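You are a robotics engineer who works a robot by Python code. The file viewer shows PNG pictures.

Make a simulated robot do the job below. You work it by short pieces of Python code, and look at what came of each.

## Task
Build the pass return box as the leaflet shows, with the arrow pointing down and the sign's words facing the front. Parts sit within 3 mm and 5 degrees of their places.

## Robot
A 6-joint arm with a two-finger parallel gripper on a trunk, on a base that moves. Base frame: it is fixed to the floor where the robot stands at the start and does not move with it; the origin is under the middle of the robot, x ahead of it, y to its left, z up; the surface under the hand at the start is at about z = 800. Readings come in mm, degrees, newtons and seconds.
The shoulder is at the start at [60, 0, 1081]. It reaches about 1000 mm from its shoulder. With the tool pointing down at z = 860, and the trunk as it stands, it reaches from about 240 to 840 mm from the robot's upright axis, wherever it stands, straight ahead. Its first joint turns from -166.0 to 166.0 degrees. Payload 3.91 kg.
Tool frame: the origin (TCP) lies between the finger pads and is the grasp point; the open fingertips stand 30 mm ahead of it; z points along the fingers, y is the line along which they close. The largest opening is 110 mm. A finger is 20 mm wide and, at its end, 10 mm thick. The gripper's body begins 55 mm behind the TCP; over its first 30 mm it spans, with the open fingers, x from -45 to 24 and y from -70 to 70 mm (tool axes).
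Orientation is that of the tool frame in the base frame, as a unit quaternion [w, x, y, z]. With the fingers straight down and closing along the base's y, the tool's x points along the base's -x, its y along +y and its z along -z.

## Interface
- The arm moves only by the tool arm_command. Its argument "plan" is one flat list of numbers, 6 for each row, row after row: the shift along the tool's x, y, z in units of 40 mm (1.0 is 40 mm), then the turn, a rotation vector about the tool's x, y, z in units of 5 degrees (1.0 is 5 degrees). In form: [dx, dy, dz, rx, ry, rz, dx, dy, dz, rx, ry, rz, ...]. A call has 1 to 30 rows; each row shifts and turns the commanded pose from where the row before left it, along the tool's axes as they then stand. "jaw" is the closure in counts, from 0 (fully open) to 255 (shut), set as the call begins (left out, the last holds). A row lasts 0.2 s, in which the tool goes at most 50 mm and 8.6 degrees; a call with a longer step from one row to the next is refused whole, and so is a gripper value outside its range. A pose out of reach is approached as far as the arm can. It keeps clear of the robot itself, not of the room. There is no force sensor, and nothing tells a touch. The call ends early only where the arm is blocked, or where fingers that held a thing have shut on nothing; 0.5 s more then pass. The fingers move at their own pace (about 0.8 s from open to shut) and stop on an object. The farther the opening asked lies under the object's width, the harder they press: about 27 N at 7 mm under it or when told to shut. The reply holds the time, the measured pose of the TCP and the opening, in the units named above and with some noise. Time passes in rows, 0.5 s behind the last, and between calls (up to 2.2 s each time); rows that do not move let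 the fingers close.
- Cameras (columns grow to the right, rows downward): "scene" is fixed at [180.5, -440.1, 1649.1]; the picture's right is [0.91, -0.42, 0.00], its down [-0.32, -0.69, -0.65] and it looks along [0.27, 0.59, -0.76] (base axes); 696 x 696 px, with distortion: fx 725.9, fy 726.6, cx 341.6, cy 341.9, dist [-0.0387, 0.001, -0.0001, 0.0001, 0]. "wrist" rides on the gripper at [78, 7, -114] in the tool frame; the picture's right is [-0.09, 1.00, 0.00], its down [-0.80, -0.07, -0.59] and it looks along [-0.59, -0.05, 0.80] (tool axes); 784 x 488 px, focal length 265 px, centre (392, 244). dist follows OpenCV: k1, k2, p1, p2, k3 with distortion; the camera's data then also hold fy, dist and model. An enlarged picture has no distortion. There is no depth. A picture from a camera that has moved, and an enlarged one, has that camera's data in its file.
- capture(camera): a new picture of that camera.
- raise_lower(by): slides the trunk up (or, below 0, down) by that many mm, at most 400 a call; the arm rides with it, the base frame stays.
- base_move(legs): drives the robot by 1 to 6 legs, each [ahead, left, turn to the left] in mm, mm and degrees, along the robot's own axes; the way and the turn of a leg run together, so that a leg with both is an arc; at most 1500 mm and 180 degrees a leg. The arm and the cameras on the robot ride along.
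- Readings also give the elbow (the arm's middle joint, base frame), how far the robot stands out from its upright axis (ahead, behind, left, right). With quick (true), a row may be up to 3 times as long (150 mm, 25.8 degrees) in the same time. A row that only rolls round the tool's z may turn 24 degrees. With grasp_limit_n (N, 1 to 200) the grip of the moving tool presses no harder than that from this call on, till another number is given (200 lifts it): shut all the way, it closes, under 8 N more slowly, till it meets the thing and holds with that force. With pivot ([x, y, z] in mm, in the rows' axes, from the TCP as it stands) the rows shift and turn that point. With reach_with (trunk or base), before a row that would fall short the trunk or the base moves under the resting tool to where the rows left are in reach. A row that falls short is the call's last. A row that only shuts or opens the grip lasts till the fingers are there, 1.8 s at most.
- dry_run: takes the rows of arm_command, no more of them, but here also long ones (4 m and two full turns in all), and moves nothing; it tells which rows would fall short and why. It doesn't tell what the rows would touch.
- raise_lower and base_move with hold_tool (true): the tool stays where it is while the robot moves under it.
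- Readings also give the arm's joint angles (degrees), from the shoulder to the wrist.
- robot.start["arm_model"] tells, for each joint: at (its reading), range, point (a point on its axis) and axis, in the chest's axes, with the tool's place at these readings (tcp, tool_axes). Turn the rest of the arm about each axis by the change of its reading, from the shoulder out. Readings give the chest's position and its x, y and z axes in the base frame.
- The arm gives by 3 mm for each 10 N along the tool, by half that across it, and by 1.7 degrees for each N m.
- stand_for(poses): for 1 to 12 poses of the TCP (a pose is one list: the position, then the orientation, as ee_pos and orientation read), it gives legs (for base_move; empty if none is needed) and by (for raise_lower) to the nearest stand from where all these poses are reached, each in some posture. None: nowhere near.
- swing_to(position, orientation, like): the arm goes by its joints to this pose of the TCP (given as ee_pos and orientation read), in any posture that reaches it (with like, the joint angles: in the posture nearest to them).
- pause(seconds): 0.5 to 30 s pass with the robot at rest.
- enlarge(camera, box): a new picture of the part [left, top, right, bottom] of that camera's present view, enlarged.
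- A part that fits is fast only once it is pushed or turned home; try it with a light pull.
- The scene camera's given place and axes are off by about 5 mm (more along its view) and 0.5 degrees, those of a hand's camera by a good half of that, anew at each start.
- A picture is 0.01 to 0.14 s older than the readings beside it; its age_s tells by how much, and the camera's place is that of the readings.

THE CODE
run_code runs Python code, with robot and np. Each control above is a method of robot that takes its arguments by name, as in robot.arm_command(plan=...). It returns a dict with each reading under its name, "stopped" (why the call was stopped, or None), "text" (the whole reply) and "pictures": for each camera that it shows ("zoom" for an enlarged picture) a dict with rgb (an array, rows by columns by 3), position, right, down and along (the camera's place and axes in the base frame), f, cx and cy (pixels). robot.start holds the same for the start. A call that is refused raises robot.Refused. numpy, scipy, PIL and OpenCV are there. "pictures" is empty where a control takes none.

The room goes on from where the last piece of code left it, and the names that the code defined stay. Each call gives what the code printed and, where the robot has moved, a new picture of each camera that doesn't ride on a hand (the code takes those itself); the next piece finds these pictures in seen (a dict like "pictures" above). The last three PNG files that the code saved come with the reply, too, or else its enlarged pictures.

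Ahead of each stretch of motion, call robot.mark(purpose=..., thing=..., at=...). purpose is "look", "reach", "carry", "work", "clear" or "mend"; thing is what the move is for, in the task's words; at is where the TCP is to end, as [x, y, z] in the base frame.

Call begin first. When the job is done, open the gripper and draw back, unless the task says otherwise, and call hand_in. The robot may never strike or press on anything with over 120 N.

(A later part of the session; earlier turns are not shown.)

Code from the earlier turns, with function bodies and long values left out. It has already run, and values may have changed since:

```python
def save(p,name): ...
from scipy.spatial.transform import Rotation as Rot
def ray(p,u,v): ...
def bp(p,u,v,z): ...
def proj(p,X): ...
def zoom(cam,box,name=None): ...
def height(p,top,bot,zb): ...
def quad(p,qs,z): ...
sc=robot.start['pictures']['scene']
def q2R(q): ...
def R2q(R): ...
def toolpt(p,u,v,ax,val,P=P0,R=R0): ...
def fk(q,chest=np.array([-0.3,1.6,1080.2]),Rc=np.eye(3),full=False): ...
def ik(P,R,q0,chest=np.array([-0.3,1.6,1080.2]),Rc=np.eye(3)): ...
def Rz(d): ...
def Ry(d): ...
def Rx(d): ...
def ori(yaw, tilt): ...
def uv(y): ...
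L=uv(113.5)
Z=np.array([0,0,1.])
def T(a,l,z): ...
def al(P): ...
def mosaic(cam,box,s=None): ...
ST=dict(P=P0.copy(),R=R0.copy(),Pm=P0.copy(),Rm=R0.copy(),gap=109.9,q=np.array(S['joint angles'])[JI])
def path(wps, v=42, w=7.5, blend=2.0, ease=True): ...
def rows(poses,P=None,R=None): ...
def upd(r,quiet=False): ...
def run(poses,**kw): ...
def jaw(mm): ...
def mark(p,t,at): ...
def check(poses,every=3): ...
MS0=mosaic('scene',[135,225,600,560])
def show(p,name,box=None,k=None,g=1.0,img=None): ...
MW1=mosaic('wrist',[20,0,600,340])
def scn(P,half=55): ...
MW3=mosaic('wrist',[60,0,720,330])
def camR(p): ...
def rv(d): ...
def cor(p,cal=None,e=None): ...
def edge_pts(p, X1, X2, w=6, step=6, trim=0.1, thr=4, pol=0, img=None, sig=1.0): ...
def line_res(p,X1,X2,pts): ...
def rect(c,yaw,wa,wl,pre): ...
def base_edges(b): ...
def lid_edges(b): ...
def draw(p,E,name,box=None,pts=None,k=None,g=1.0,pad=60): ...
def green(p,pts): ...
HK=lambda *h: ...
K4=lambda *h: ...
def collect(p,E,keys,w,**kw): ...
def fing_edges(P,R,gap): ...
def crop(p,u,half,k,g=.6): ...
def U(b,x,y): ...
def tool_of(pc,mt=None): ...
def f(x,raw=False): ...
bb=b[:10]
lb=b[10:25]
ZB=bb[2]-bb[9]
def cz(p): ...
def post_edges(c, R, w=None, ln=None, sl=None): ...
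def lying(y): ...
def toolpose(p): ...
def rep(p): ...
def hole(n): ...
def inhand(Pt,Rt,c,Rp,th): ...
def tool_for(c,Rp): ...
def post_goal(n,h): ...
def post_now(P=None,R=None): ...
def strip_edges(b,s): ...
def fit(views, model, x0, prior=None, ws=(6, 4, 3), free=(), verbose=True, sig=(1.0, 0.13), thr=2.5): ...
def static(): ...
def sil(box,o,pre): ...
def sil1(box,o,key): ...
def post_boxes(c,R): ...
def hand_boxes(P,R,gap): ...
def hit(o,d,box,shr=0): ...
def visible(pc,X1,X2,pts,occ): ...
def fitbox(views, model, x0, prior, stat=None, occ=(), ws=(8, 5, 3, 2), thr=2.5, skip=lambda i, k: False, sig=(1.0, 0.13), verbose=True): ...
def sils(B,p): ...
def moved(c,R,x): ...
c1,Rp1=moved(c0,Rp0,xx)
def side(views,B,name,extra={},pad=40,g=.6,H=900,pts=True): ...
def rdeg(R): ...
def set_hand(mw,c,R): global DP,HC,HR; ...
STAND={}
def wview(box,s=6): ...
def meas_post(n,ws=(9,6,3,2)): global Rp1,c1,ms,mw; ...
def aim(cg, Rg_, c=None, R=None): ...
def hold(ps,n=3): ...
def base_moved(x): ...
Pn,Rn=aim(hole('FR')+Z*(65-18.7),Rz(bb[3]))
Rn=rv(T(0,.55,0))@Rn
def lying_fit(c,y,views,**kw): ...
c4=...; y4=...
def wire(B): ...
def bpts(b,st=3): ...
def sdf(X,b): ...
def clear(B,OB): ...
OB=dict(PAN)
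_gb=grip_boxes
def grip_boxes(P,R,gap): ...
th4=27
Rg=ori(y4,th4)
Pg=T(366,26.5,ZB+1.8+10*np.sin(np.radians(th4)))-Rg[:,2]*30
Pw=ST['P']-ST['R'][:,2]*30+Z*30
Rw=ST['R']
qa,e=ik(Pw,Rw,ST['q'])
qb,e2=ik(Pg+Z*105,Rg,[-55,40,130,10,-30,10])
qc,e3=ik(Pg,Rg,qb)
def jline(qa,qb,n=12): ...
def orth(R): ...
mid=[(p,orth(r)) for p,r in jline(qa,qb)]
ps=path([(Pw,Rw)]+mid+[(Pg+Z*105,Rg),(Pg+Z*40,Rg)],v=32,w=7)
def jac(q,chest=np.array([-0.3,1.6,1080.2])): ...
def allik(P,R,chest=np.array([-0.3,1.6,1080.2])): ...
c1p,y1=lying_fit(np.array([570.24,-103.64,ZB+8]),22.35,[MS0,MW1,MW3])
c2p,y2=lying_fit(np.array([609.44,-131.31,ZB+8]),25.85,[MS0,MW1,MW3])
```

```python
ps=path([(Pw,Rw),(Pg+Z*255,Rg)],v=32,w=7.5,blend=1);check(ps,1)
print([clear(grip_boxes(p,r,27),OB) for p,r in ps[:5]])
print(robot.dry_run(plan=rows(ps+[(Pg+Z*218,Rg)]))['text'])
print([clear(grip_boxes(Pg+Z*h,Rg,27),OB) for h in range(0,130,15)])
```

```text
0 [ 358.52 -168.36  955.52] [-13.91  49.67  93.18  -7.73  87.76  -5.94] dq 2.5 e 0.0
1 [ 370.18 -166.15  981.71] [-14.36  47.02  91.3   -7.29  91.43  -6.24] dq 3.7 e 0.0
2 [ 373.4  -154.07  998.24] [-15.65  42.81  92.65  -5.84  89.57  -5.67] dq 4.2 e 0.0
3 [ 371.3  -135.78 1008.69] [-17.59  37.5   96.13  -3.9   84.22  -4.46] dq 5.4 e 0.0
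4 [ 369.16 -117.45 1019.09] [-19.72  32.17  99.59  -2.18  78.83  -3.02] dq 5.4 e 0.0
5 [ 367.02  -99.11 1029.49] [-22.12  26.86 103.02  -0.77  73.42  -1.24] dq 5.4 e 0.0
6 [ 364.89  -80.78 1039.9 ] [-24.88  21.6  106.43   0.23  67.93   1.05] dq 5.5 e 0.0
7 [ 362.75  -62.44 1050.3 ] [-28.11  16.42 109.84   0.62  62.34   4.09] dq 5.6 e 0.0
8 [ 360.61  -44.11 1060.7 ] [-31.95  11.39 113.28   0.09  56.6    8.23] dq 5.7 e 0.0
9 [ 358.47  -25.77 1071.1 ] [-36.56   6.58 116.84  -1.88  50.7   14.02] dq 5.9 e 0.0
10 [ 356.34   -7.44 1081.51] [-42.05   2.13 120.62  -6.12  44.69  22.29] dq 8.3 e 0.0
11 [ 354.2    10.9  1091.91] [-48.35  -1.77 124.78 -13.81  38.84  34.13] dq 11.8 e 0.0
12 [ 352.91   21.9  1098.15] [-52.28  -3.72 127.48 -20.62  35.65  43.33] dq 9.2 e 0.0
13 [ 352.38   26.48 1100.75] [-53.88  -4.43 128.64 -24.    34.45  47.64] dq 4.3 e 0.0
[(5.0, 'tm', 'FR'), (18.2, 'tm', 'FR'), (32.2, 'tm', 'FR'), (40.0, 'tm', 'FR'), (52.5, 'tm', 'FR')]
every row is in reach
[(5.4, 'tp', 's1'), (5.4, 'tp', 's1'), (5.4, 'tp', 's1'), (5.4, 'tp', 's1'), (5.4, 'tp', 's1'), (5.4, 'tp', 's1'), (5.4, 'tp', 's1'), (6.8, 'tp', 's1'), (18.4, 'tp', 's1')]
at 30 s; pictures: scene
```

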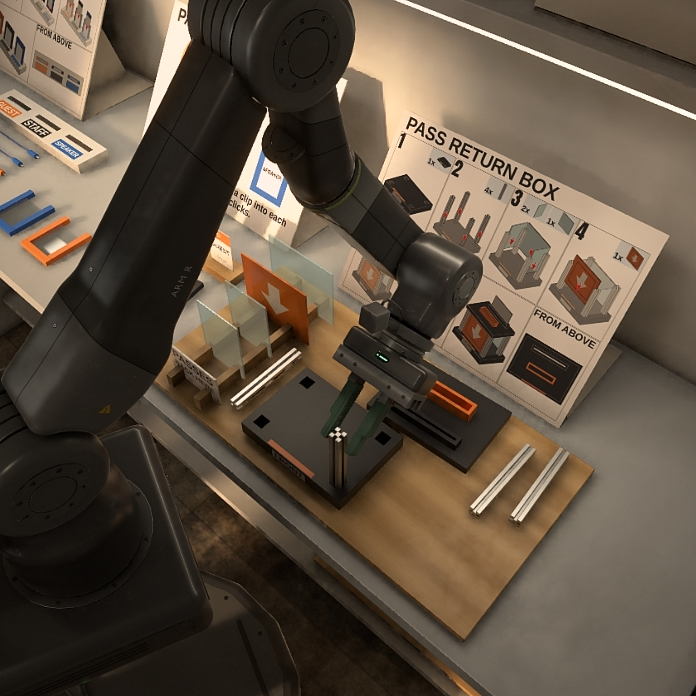

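```python
mark('reach','second post',Pg)
run(hold(ps,1))
ms=mosaic('scene',[190,300,410,515]);mw=mosaic('wrist',[100,0,490,240]);rep(mw)
E={**sils(post_boxes(c4,lying(y4)),ms),**{'s'+k:v for k,v in sils(post_boxes(*STAND['FR']),ms).items()}}
draw(cor(ms),E,'a.png');draw(cor(mw),E,'b.png')
```

```text
t 33.4 stop None alz [ 353.45   26.67 1099.5 ] err [ 1.07  0.19 -1.25] rot [0.21 0.36 0.09] gap 27.3 q [-53.3  -4.2 128.5 -23.2  34.1  46.6] chest [0.4, -0.0, 1080.1]
cam-tool minus cmd [ 0.13  1.09 -0.32] [ 0.23  0.07 -0.02]
at 33 s; pictures: scene, a.png, b.png
```

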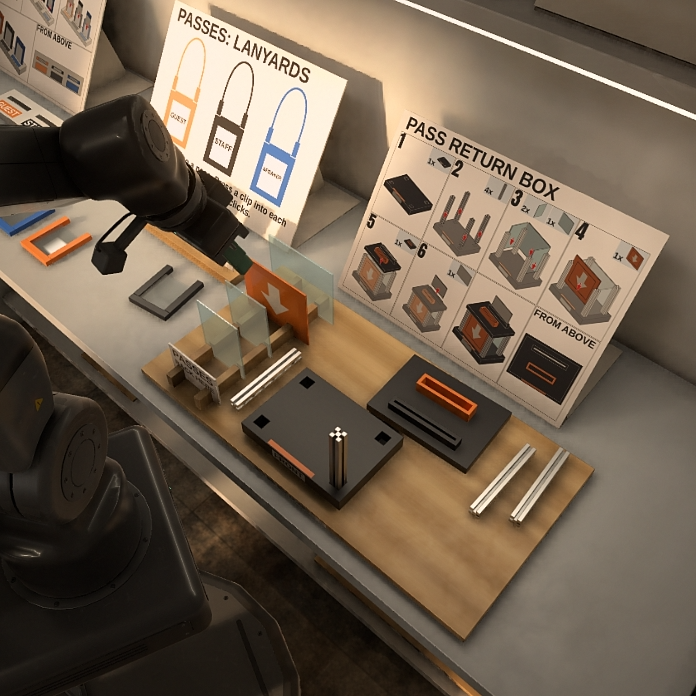

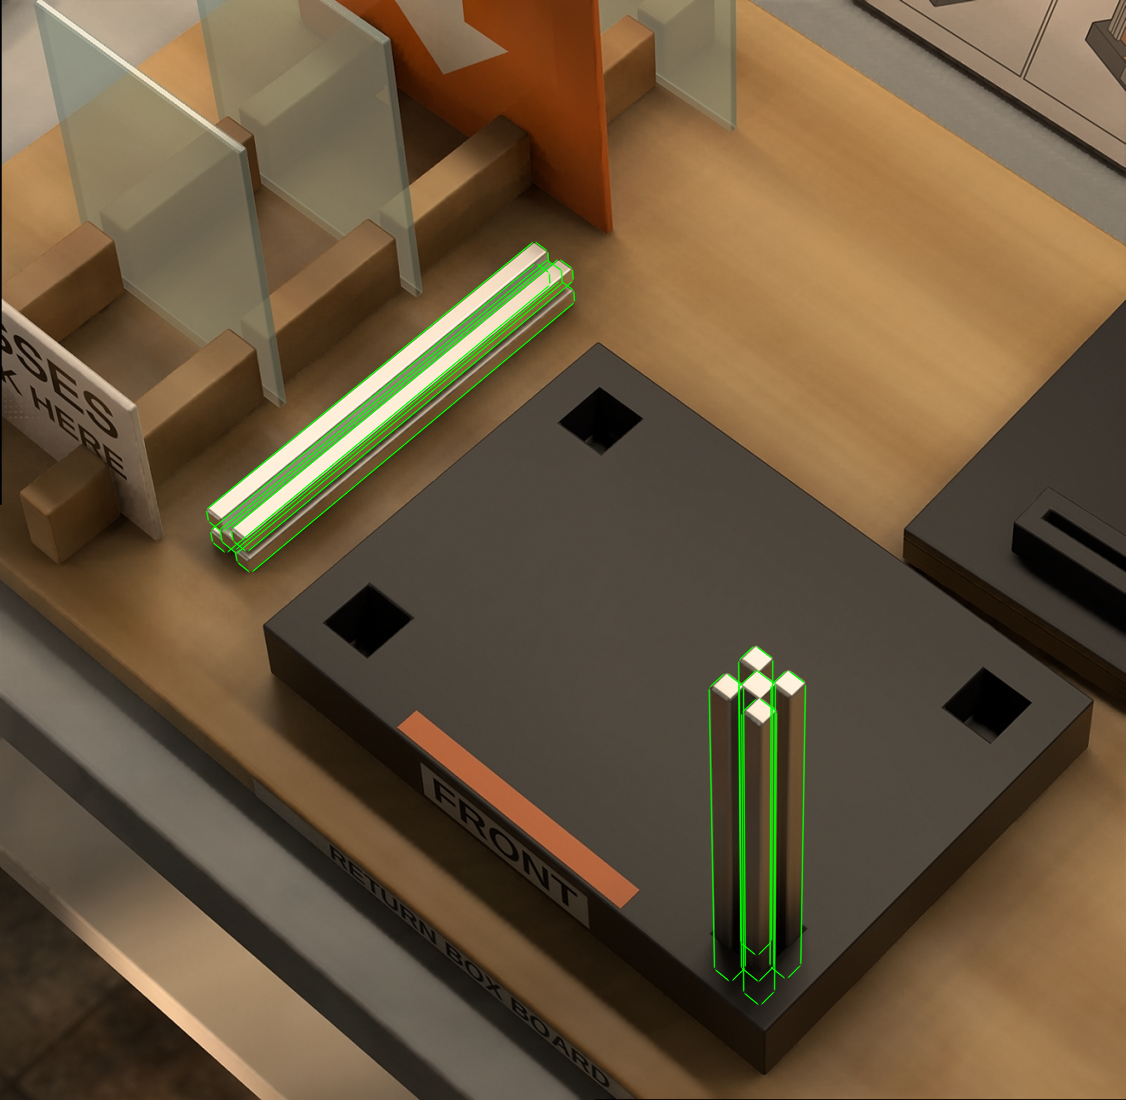

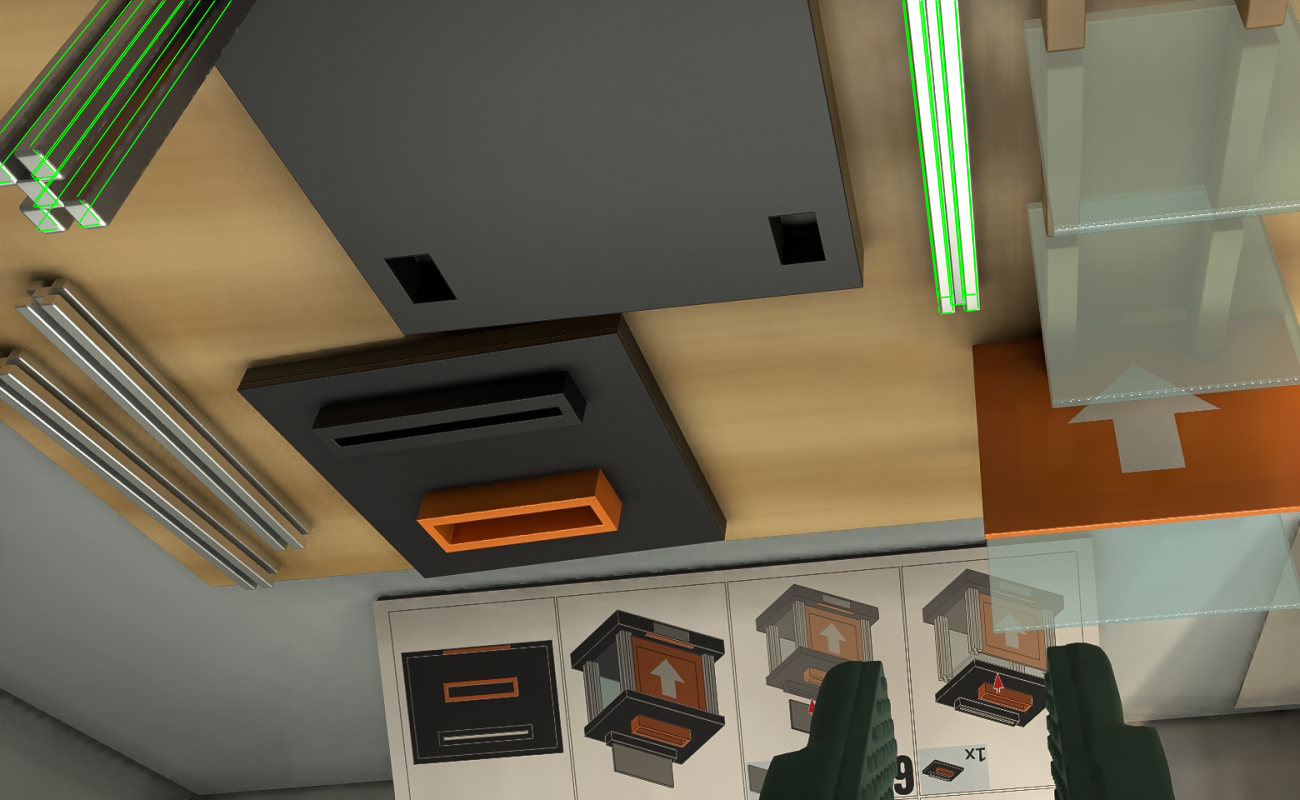

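```python
MW4=mosaic('wrist',[100,0,620,240])
def trunk(by):
    r=robot.raise_lower(by=by);ST['P']=ST['P']+Z*by;upd(r);print(r['trunk travel left (down, up)'])
    if r['stopped']: print(r['text'])
trunk(-220)
ms=mosaic('scene',[180,290,330,440]);mw=mosaic('wrist',[200,0,590,290]);rep(mw)
for p,n in((ms,'a.png'),(mw,'b.png')):
    draw(cor(p),{**sils(post_boxes(c4,lying(y4)),p),**fing_edges(ST['P'],ST['R'],ST['gap'])},n,g=.7)
```

```text
t 36.6 stop None alz [352.75  24.8  881.5 ] err [ 0.37 -1.68  0.75] rot [0.19 0.25 0.08] gap 27.3 q [-53.3  -4.3 128.4 -23.2  34.3  46.6] chest [0.1, 0.6, 860.5]
[-276.0, 264.0]
cam-tool minus cmd [-0.07  0.08  0.46] [ 0.21  0.17 -0.03]
at 37 s; pictures: scene, a.png, b.png
```

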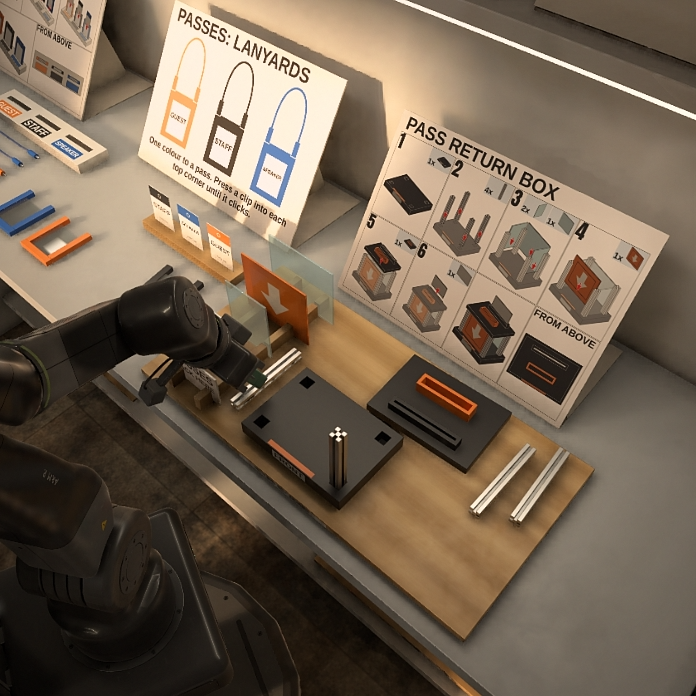

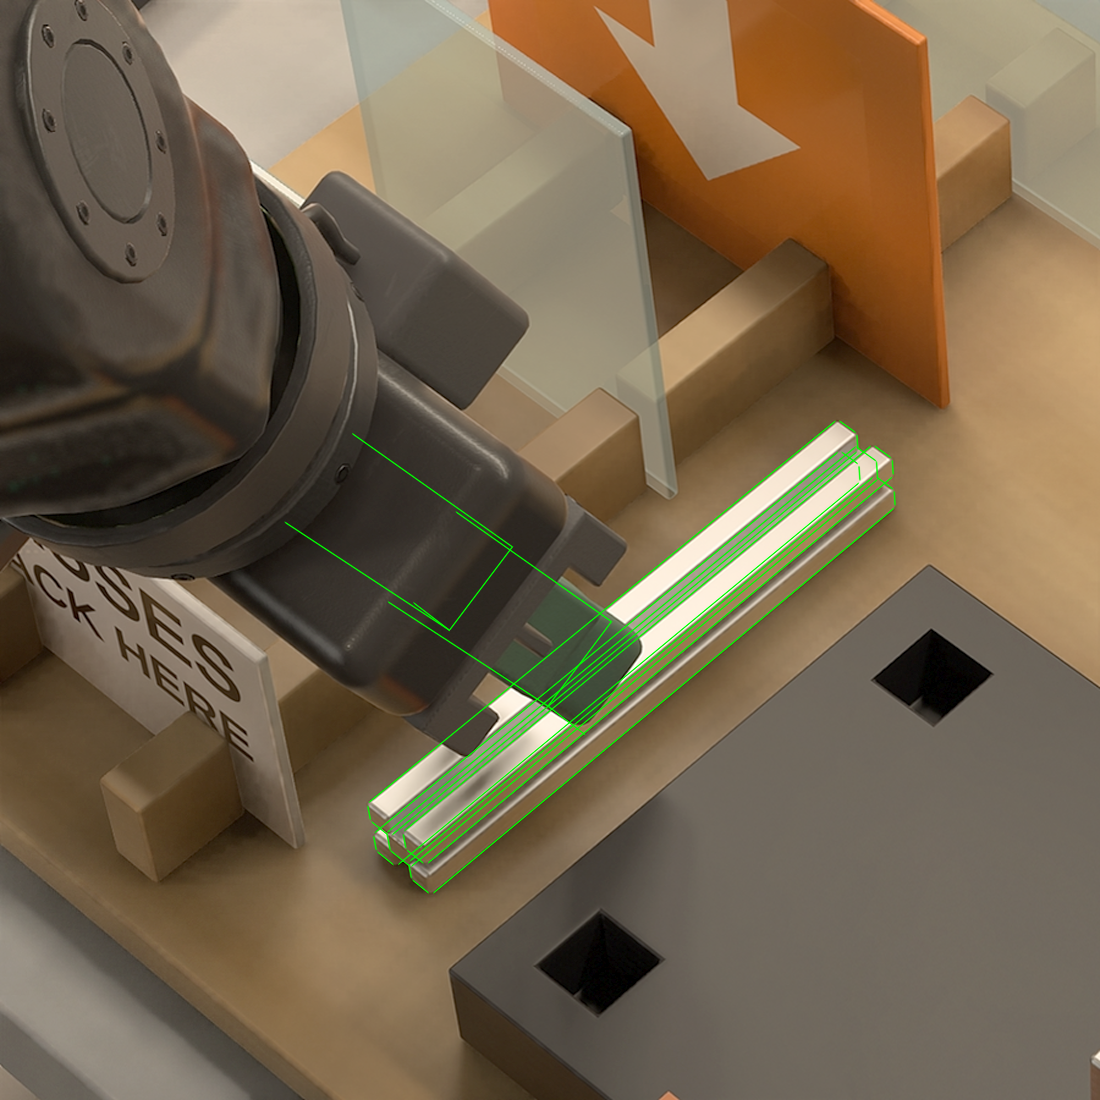

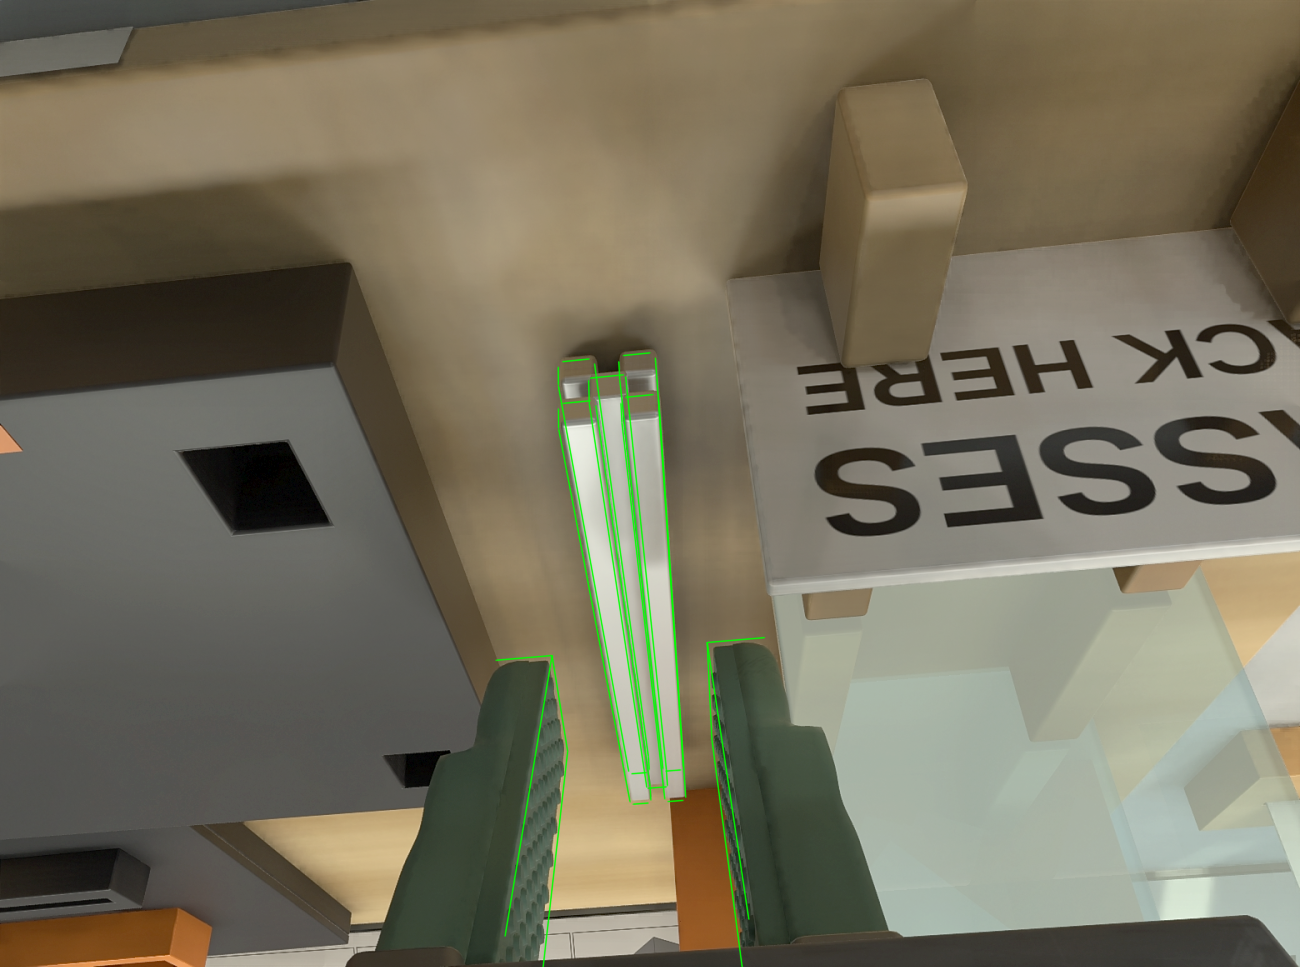

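```python
run(hold(path([(Pg+L*.2,Rg)],v=12),1))
run([(ST['P'],ST['R'])],jaw=255)
HC,HR=inhand(ST['P'],ST['R'],c4,None,th4);print(HC)
def check(poses,every=3,dz=0):
    q=ST['q'];ch=np.array([0,0,ST['r']['chest position'][2]+dz])
    for i,(p,r) in enumerate(poses):
        q2,e=ik(p,r,q,ch)
        if i%every==0 or i==len(poses)-1 or e>.1: print(i,al(p),q2,'dq',round(np.abs(q2-q).max(),1),'e',round(e,1))
        q=q2
def held(p,r,gap=15.3,h=(8,8,65.)): return {**grip_boxes(p,r,gap),'part':(p+r@HC,r@HR,np.array(h),0)}
Pi,Ri=post_goal('FL',5)
sv=ST['P'].copy();ST['P']=sv+Z*170
ps=path([(Pi+Z*28,Ri),(Pi,Ri)],v=25);check(ps,2,170);print([clear(held(p,r),OB) for p,r in ps]);ST['P']=sv
mw=mosaic('wrist',[300,130,490,270]);draw(cor(mw),sils(post_boxes(c4,lying(y4)),mw),'a.png',g=.7)
```

```text
t 37.8 stop None alz [352.97  25.57 845.5 ] err [ 0.59 -1.11 -0.25] rot [ 0.23  0.16 -0.17] gap 27.3 q [-52.2   1.1 133.4 -30.9  24.7  54.7] chest [0.1, 0.7, 860.4]
t 38.6 stop None alz [352.93  26.47 844.1 ] err [ 0.54 -0.21 -1.65] rot [-0.34 -0.24 -0.14] gap 15.0 q [-52.5   1.1 133.9 -32.7  24.5  56.5] chest [0.1, 0.7, 860.4]
[-24.06   0.    40.4 ]
0 [ 352.43   24.4  1014.01] [-52.2    1.74 130.38 -23.03  29.16  46.95] dq 9.7 e 0.0
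2 [ 352.62   15.3  1007.04] [-46.13   7.01 120.29  -4.74  44.88  25.69] dq 8.3 e 0.0
4 [ 352.82    6.19 1000.07] [-40.88  14.08 112.35   2.05  59.5   16.2 ] dq 7.2 e 0.0
6 [353.01  -2.92 993.1 ] [-37.07  21.96 105.56   4.94  72.93  11.23] dq 6.6 e 0.0
8 [353.21 -12.03 986.13] [-34.29  30.19  99.66   6.21  85.34   8.31] dq 6.1 e 0.0
10 [353.4  -21.13 979.16] [-32.22  38.49  94.66   6.69  96.87   6.43] dq 5.7 e 0.0
12 [353.56 -28.77 965.36] [-30.85  46.25  91.31   6.71 104.89   5.18] dq 3.7 e 0.0
14 [353.57 -28.92 945.2 ] [-30.82  48.74  91.39   6.63 102.59   4.86] dq 0.8 e 0.0
[(57.6, 'part', 's2'), (47.0, 'part', 's2'), (38.9, 'part', 's2'), (36.6, 'part', 's2'), (40.5, 'part', 's2'), (45.3, 'part', 's2'), (50.3, 'part', 's1'), (49.2, 'part', 'base'), (42.4, 'part', 'base'), (37.4, 'part', 'base'), (34.3, 'part', 'base'), (32.9, 'part', 'base'), (25.0, 'part', 'base'), (11.1, 'part', 'base'), (5.0, 'part', 'base')]
at 39 s; pictures: scene, a.png
```

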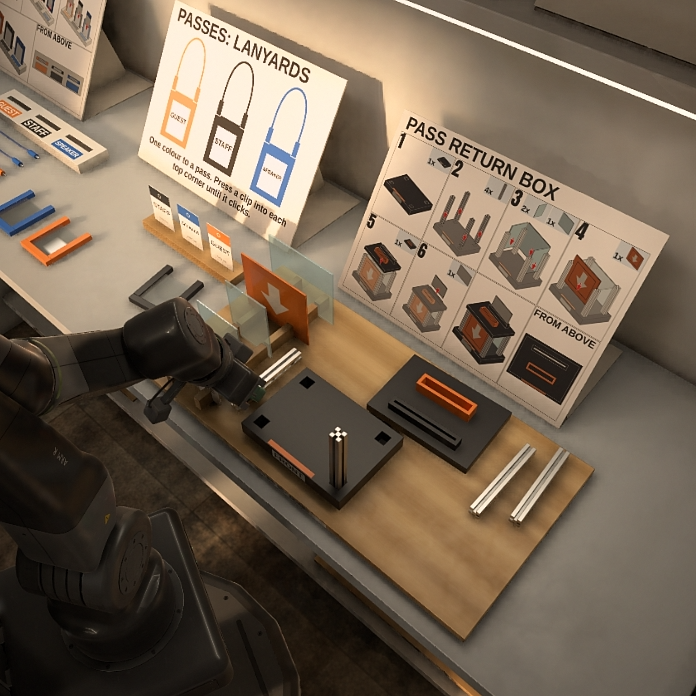

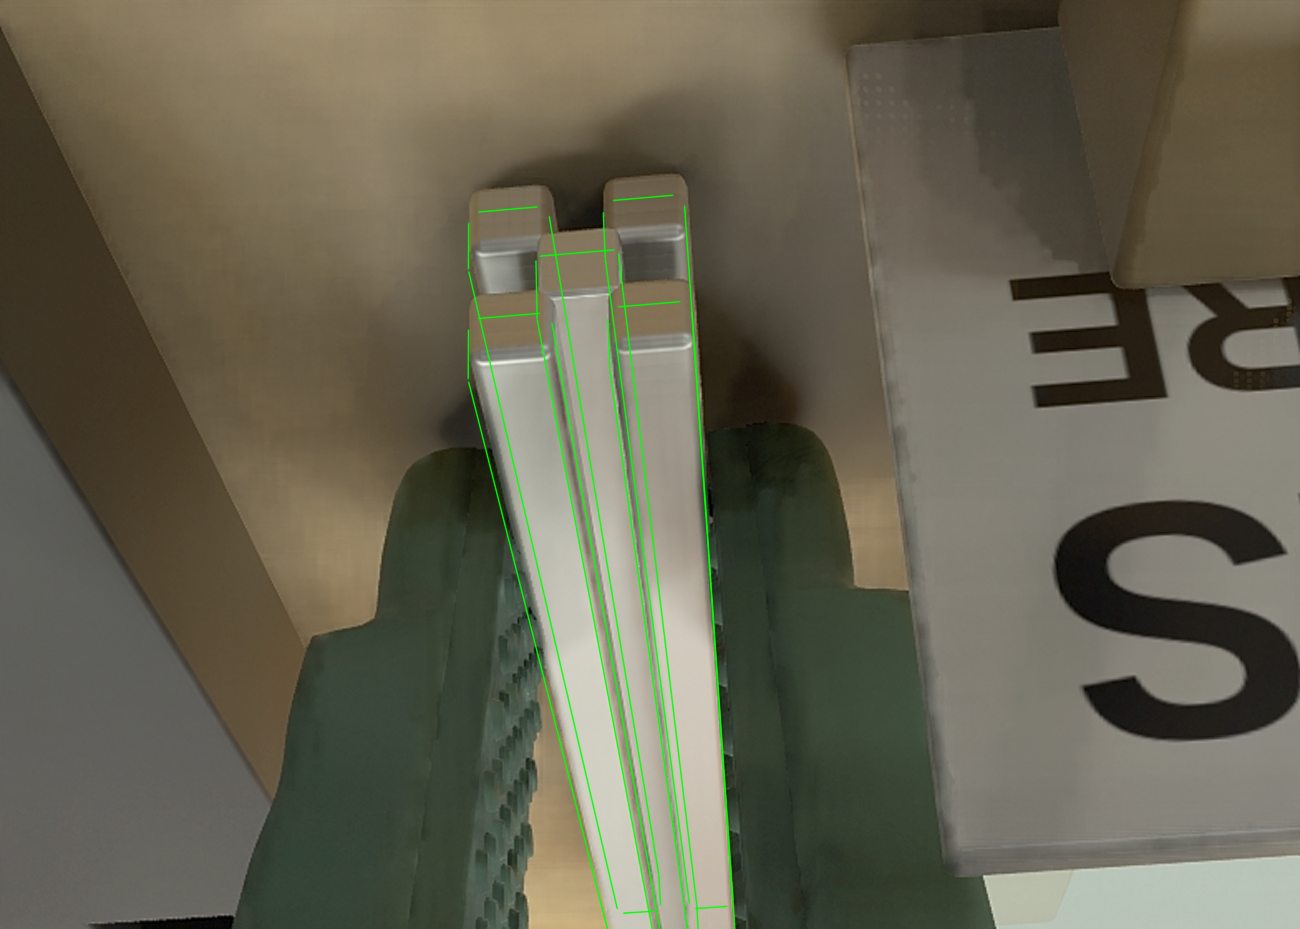

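```python
mark('carry','second post',post_goal('FL',-18)[0])
trunk(170)
run(hold(path([(Pi+Z*28,Ri),(Pi,Ri)],v=25),4))
DP=np.zeros(3);meas_post('FL',ws=(14,9,5,3,2))
```

```text
t 41.2 stop None alz [ 352.96   24.05 1013.9 ] err [ 0.58 -2.63 -1.85] rot [-0.34 -0.24 -0.14] gap 15.0 q [-52.2   1.2 133.8 -32.6  24.4  56.1] chest [-1.1, 0.3, 1029.5]
[-446.0, 94.0]
t 45.8 stop None alz [353.55 -31.27 945.  ] err [-0.01 -2.35 -0.2 ] rot [-0.09 -0.05  0.22] gap 15.0 q [-30.5  48.7  91.6   6.3 102.3   4.6] chest [1.2, 0.3, 1029.2]
 view 0 26 edges {'r++x-+': 1.2, 'r++z+-': -1.0, 'r+-y-+': -1.0, 'r-+x-+': 1.6, 'r-+z++': 1.0, 'oR': -1.5} [-2.07 -2.01  0.46  0.12  0.08 -0.06]
 view 1 31 edges {} 
 x [-0.22 -0.67 -0.77  0.13  0.2  -0.14] sd [0.06 0.08 0.13 0.05 0.04 0.13]
cam-tool minus cmd [ 0.04 -0.72 -0.17] [ 0.   -0.04 -0.13]
foot-hole [ 0.31 -0.61  4.06] top [  0.67  -0.68 134.06] rot [ 0.03  0.16 -0.18] HC [-24.92   0.02  40.37]
at 46 s; pictures: scene, a.png
```

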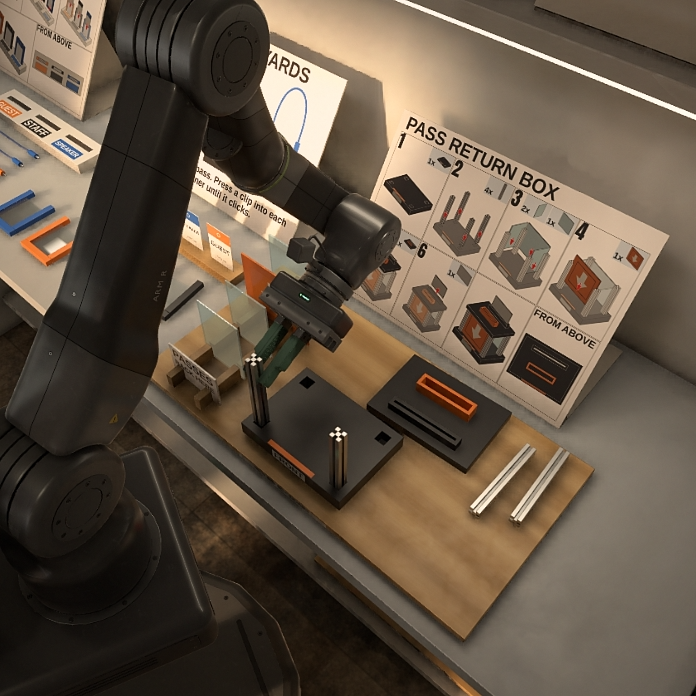

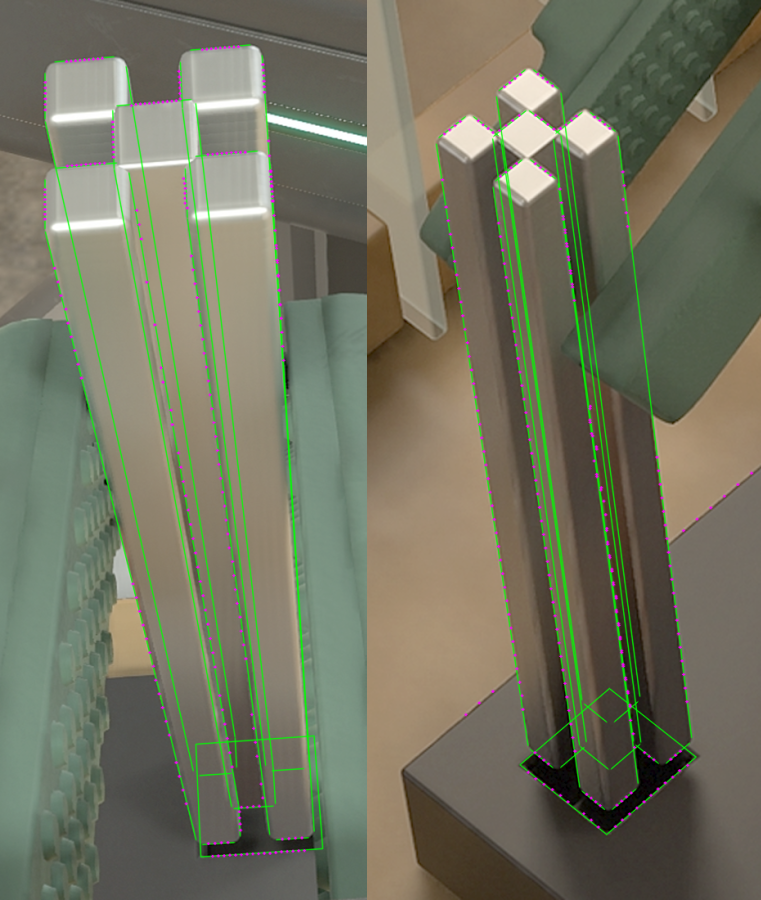

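```python
def foot(n): return al(c1-Rp1[:,2]*65-hole(n))
def insert(n,name):
    global Pn,Rn
    Pn,Rn=aim(hole(n)+Z*65,Rz(bb[3]))
    run(hold([(Pn+Z*h,Rn) for h in (1.1,.4,-1,-4,-8,-12,-16,-18.5,-19.7)],2))
    meas_post(n,ws=(9,5,3,2))
run(hold([aim(hole('FL')+Z*66.3,Rz(bb[3]))],3));meas_post('FL')
if abs(foot('FL')[:2]).max()<.5: insert('FL','second post')
```

```text
t 46.7 stop None alz [352.25 -29.51 941.9 ] err [-0.71 -1.33 -0.61] rot [-0.05  0.11  0.03] gap 15.0 q [-30.5  48.9  91.8   6.4 101.9   4.6] chest [1.3, 0.3, 1029.2]
 view 0 26 edges {'r++x-+': 1.2, 'r++z+-': -0.9, 'r-+x-+': 1.6, 'r-+z++': 0.9} [-1.25 -0.36  0.7   0.06  0.01 -0.06]
 view 1 29 edges {} 
 x [-1.    0.09  0.2   0.05  0.04 -0.15] sd [0.05 0.06 0.11 0.05 0.04 0.13]
cam-tool minus cmd [-0.76 -0.78 -0.07] [-0.04  0.15 -0.26]
foot-hole [-1.2  -0.03  1.42] top [ -0.78   0.01 131.42] rot [-0.02  0.18 -0.16] HC [-24.95   0.04  40.44]
at 47 s; pictures: scene, a.png
```

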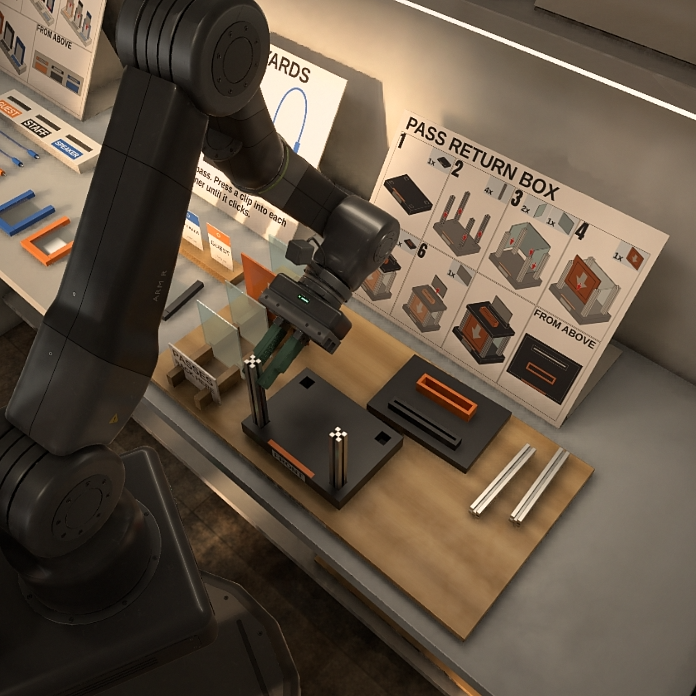

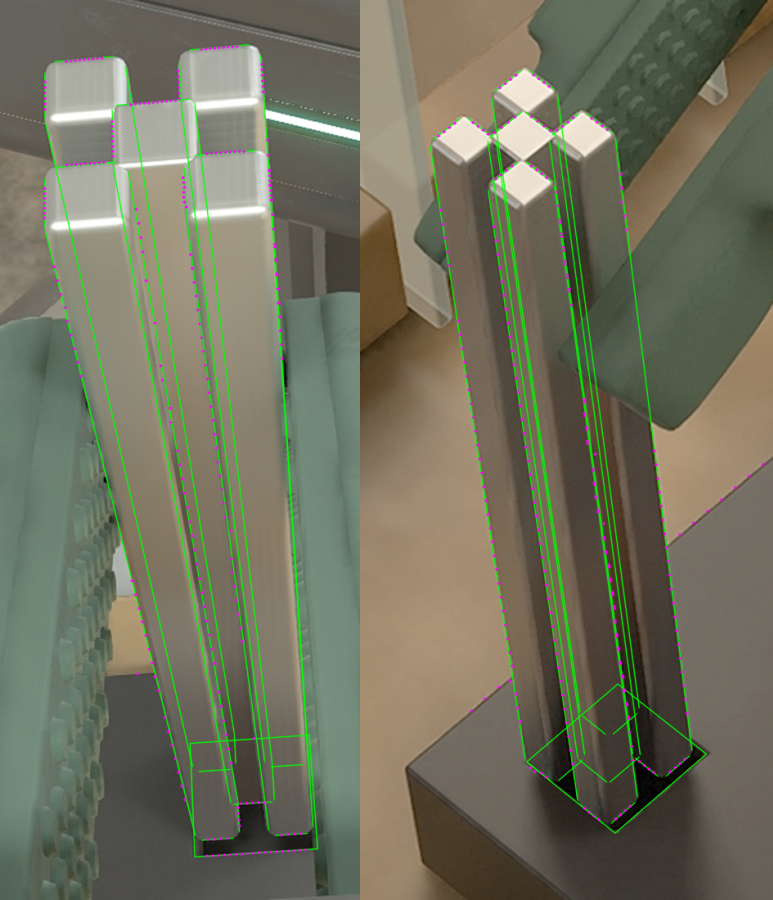

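```python
Pn,Rn=aim(c1-T(*foot('FL'))*.9+Z*.9,Rp1)
run(hold([(Pn,Rn)],3));meas_post('FL')
if abs(foot('FL')[:2]).max()<.45:
    Pn,Rn=aim(c1-T(*(foot('FL')*[.6,.6,1])),Rp1)
    run(hold([(Pn+Z*h,Rn) for h in (.4,-1,-3.5)],2));meas_post('FL')
```

```text
t 47.6 stop None alz [354.16 -30.12 941.8 ] err [ 0.13 -1.97 -0.34] rot [-0.05  0.11  0.03] gap 15.0 q [-30.5  49.   91.6   6.3 102.1   4.6] chest [1.3, 0.3, 1029.2]
 view 0 26 edges {'r++x-+': 1.2, 'r++z+-': -0.9, 'r-+x-+': 1.6, 'r-+z++': 1.0} [-0.77 -0.46 -0.9   0.09  0.04 -0.08]
 view 1 29 edges {} 
 x [-0.19 -0.16  0.08  0.06  0.03 -0.15] sd [0.06 0.07 0.13 0.05 0.04 0.13]
cam-tool minus cmd [-0.67 -1.09  0.34] [-0.02  0.11 -0.29]
foot-hole [ 0.03 -0.28  1.42] top [  0.35  -0.27 131.42] rot [-0.    0.14 -0.2 ] HC [-24.97   0.04  40.48]
t 48.7 stop None alz [354.62 -28.57 937.2 ] err [ 0.6  -0.59 -0.02] rot [ 0.    0.2  -0.13] gap 15.0 q [-30.5  49.7  91.5   6.3 101.5   4.5] chest [1.2, 0.3, 1029.2]
 view 0 23 edges {'r++x-+': 1.2, 'r++z+-': -0.9, 'r-+x-+': 1.7} [-1.94 -0.19 -0.27 -0.03  0.05 -0.07]
 view 1 26 edges {} 
 x [-0.2   0.14 -0.25 -0.02  0.11 -0.17] sd [0.07 0.08 0.2  0.08 0.06 0.14]
cam-tool minus cmd [-0.22 -1.18  0.02] [-0.05  0.2  -0.33]
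foot-hole [ 0.28 -0.21 -3.76] top [  0.83  -0.16 126.23] rot [-0.03  0.24 -0.25] HC [-24.95   0.04  40.46]
at 49 s; pictures: scene, a.png
```

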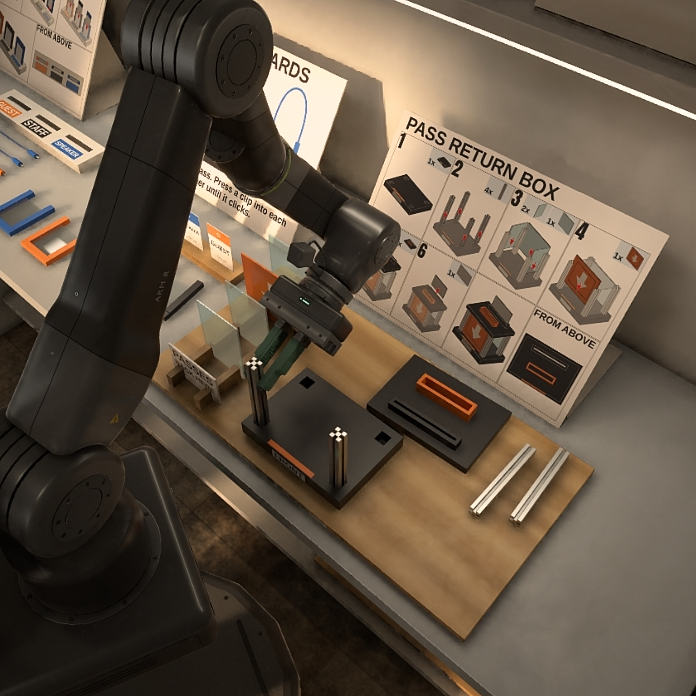

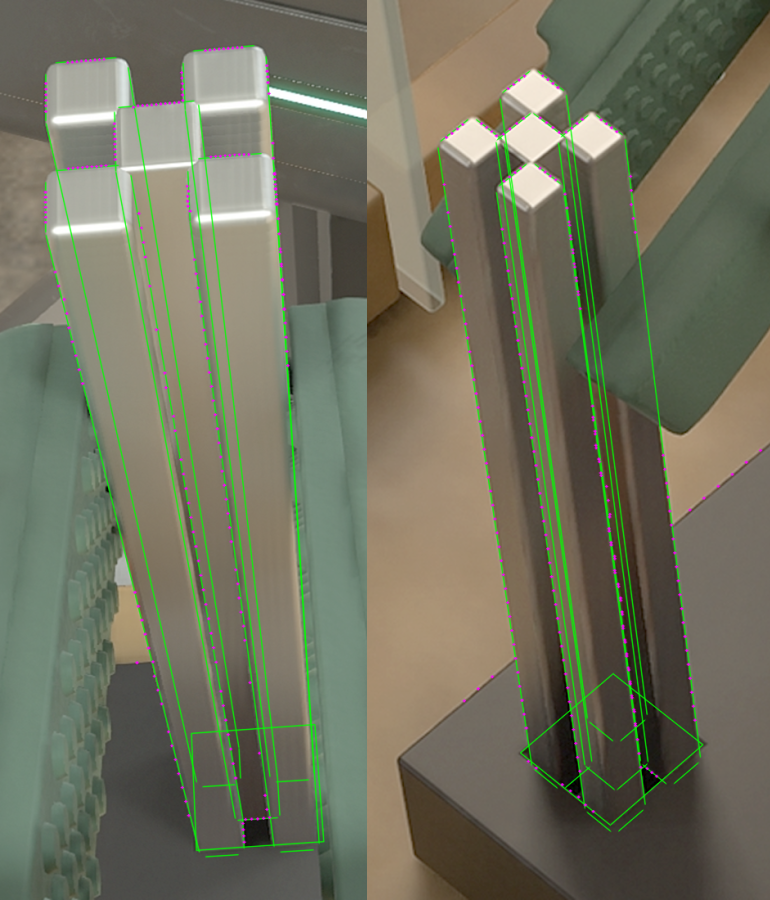

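```python
def seat(n,name,j=30):
    P,R=ST['P']-Z*foot(n)[2]-T(*(al(c1-hole(n))*[.7,.5,0])),ST['R']
    mark('work',name,P-Z*18.5)
    run([(P+Z*h,R) for h in (-7.5,-12,-16,-18.5,-20.5,-20.5,-18.8,-18.8,-18.8)]);meas_post(n)
    if foot(n)[2]<-17.4:
        mark('clear',name,P-R[:,2]*30+Z*12);run([(ST['P'],R)],jaw=jaw(j))
        STAND[n]=(hole(n)+Z*(65-18.2),Rz(bb[3]));OB[n]=(*STAND[n],np.array([8,8,65.]),0)
seat('FL','second post')
OB['lid']=(T(lb[0],lb[1],829),Rz(lb[3]),np.array([58.5,83.5,16]),0)
Rg=ori(y1,40);G=c1p-uv(y1)*38;G[2]=ZB+8.3;Pg=G-Rg[:,2]*30
Pw=ST['P']-ST['R'][:,2]*35+Z*35
ps=path([(Pw,ST['R']),(T(425,-230,1000),ori(y1,5)),(Pg+Z*70,Rg),(Pg+Z*28,Rg)],v=36,blend=1.5);check(ps,2)
print([clear(grip_boxes(p,r,30),OB) for p,r in ps])
```

```text
t 50.6 stop None alz [354.49 -30.37 923.2 ] err [ 0.86 -2.48  1.01] rot [-0.17  0.13 -0.16] gap 15.0 q [-30.6  51.3  91.6   6.3  99.8   4.4] chest [1.2, 0.3, 1029.2]
 view 0 22 edges {'r-+x-+': 1.7} [-2.25 -0.96  0.24 -0.12  0.01  0.02]
 view 1 25 edges {} 
 x [-0.68  0.29  0.36 -0.09 -0.13 -0.09] sd [0.08 0.08 0.21 0.08 0.08 0.14]
cam-tool minus cmd [-0.43 -0.74  0.43] [-0.21  0.26 -0.23]
foot-hole [  0.02   0.05 -18.42] top [  0.15   0.38 111.58] rot [-0.15  0.06 -0.19] HC [-25.08   0.07  40.33]
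t 51.2 stop None alz [353.4  -28.37 922.  ] err [-0.23 -0.48 -0.19] rot [-0.24  0.31 -0.09] gap 30.5 q [-30.7  51.4  91.6   6.3  99.7   4.5] chest [1.2, 0.3, 1029.2]
0 [362.57 -27.86 936.83] [-30.89  50.16  89.82   6.5  102.59   4.82] dq 2.9 e 0.0
2 [387.94 -44.03 975.22] [-28.84  45.31  86.58   4.48 105.34   4.16] dq 2.7 e 0.0
4 [396.47 -86.57 980.97] [-24.01  38.95  89.73   0.27  94.42   0.71] dq 5.6 e 0.0
6 [ 404.94 -129.19  986.62] [-18.62  33.1   93.01  -2.41  82.62  -3.41] dq 6.0 e 0.0
8 [ 413.42 -171.81  992.28] [-12.47  28.14  96.08  -2.98  70.04  -8.87] dq 6.4 e 0.0
10 [ 421.41 -214.13  995.63] [ -5.45  24.71  98.73  -0.25  56.72 -16.9 ] dq 6.9 e 0.0
12 [ 424.78 -253.62  977.39] [  2.41  24.79 102.08   8.9   40.6  -30.93] dq 8.3 e 0.0
14 [ 424.59 -290.94  942.54] [ 12.43  29.18 102.9   34.66  28.37 -62.79] dq 19.1 e 0.0
16 [ 424.39 -320.83  900.75] [  23.84   37.32  101.17   69.1    29.62 -105.03] dq 18.3 e 0.0
18 [ 424.39 -321.26  871.96] [  25.05   41.6   100.98   75.84   29.17 -113.73] dq 2.5 e 0.0
[(6.0, 'tm', 'FL'), (15.9, 'tp', 'FL'), (28.4, 'tp', 'FL'), (32.8, 'tp', 'FL'), (44.6, 'tp', 'FL'), (50.9, 'tm', 'FR'), (49.0, 'tm', 'FR'), (55.1, 'tm', 'FR'), (62.8, 'tp', 'FR'), (70.4, 'tp', 'FR'), (78.4, 'tp', 'FR'), (88.4, 'tp', 'FR'), (94.7, 'fp', 'FR'), (83.8, 'rail', 'FR'), (72.3, 'tp', 'lid'), (56.3, 'tp', 'lid'), (39.3, 'tp', 'lid'), (26.8, 'tp', 'lid'), (22.5, 'tp', 'lid')]
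at 51 s; pictures: scene, a.png
```

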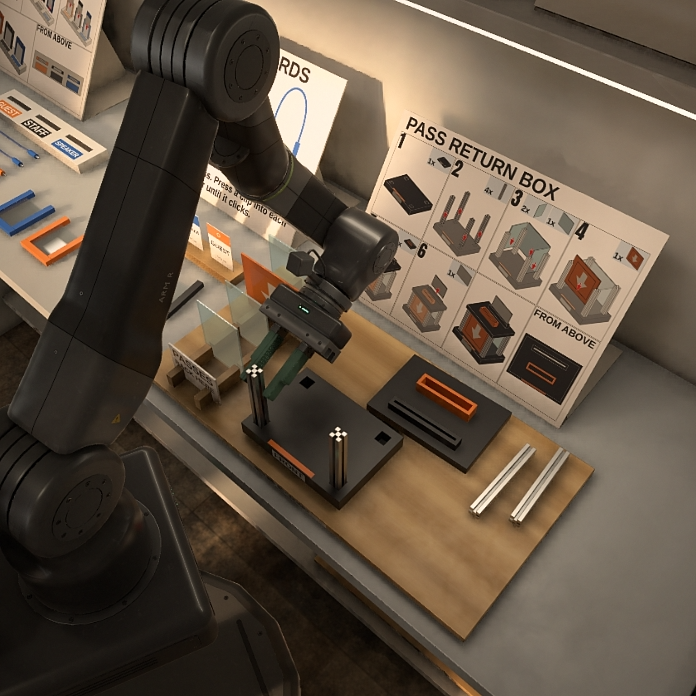

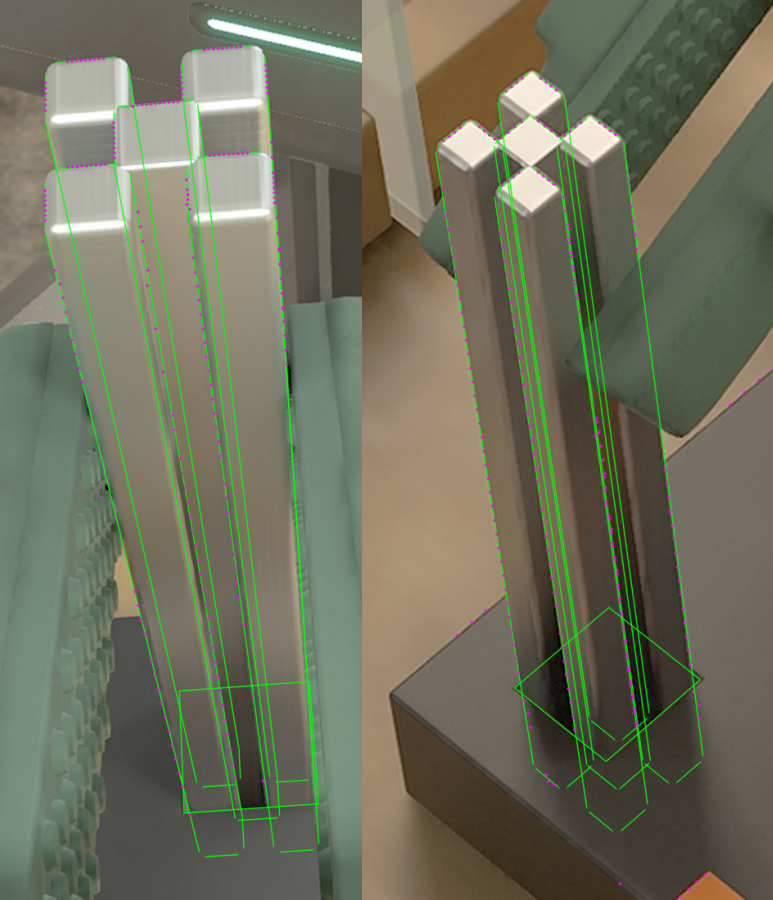

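```python
scc=cor({**sc,'cam':'scene'})
for b_,t_ in(((339,288),(404,109)),((560,426),(669,236))):
    B=bp(scc,*b_,801);o,d=ray(scc,*t_);print(al(B),al(o+d*((B-o)@L)/(d@L)))
mark('reach','third post',Pg)
run(hold(ps,1))
def look_lying(c,y):
    global mw,ms
    mw=wview([260,60,520,290],4);ms=scn(c,56);ims=[]
    side([mw,ms],post_boxes(c,lying(y)),'a.png',fing_edges(ST['P'],ST['R'],ST['gap']),pts=False,H=700)
DP=np.zeros(3);look_lying(c1p,y1)
```

```text
[614.11  85.75 801.  ] [ 757.59   85.75 1068.52]
[ 620.13 -330.53  801.  ] [ 769.76 -330.53 1058.91]
t 56.1 stop None alz [ 425.01 -321.87  872.3 ] err [ 0.62 -0.61  0.34] rot [ 0.03 -0.05  0.09] gap 30.5 q [  25.3   41.8  100.8   75.9   29.5 -114. ] chest [0.3, -0.9, 1031.2]
at 56 s; pictures: scene, a.png
```

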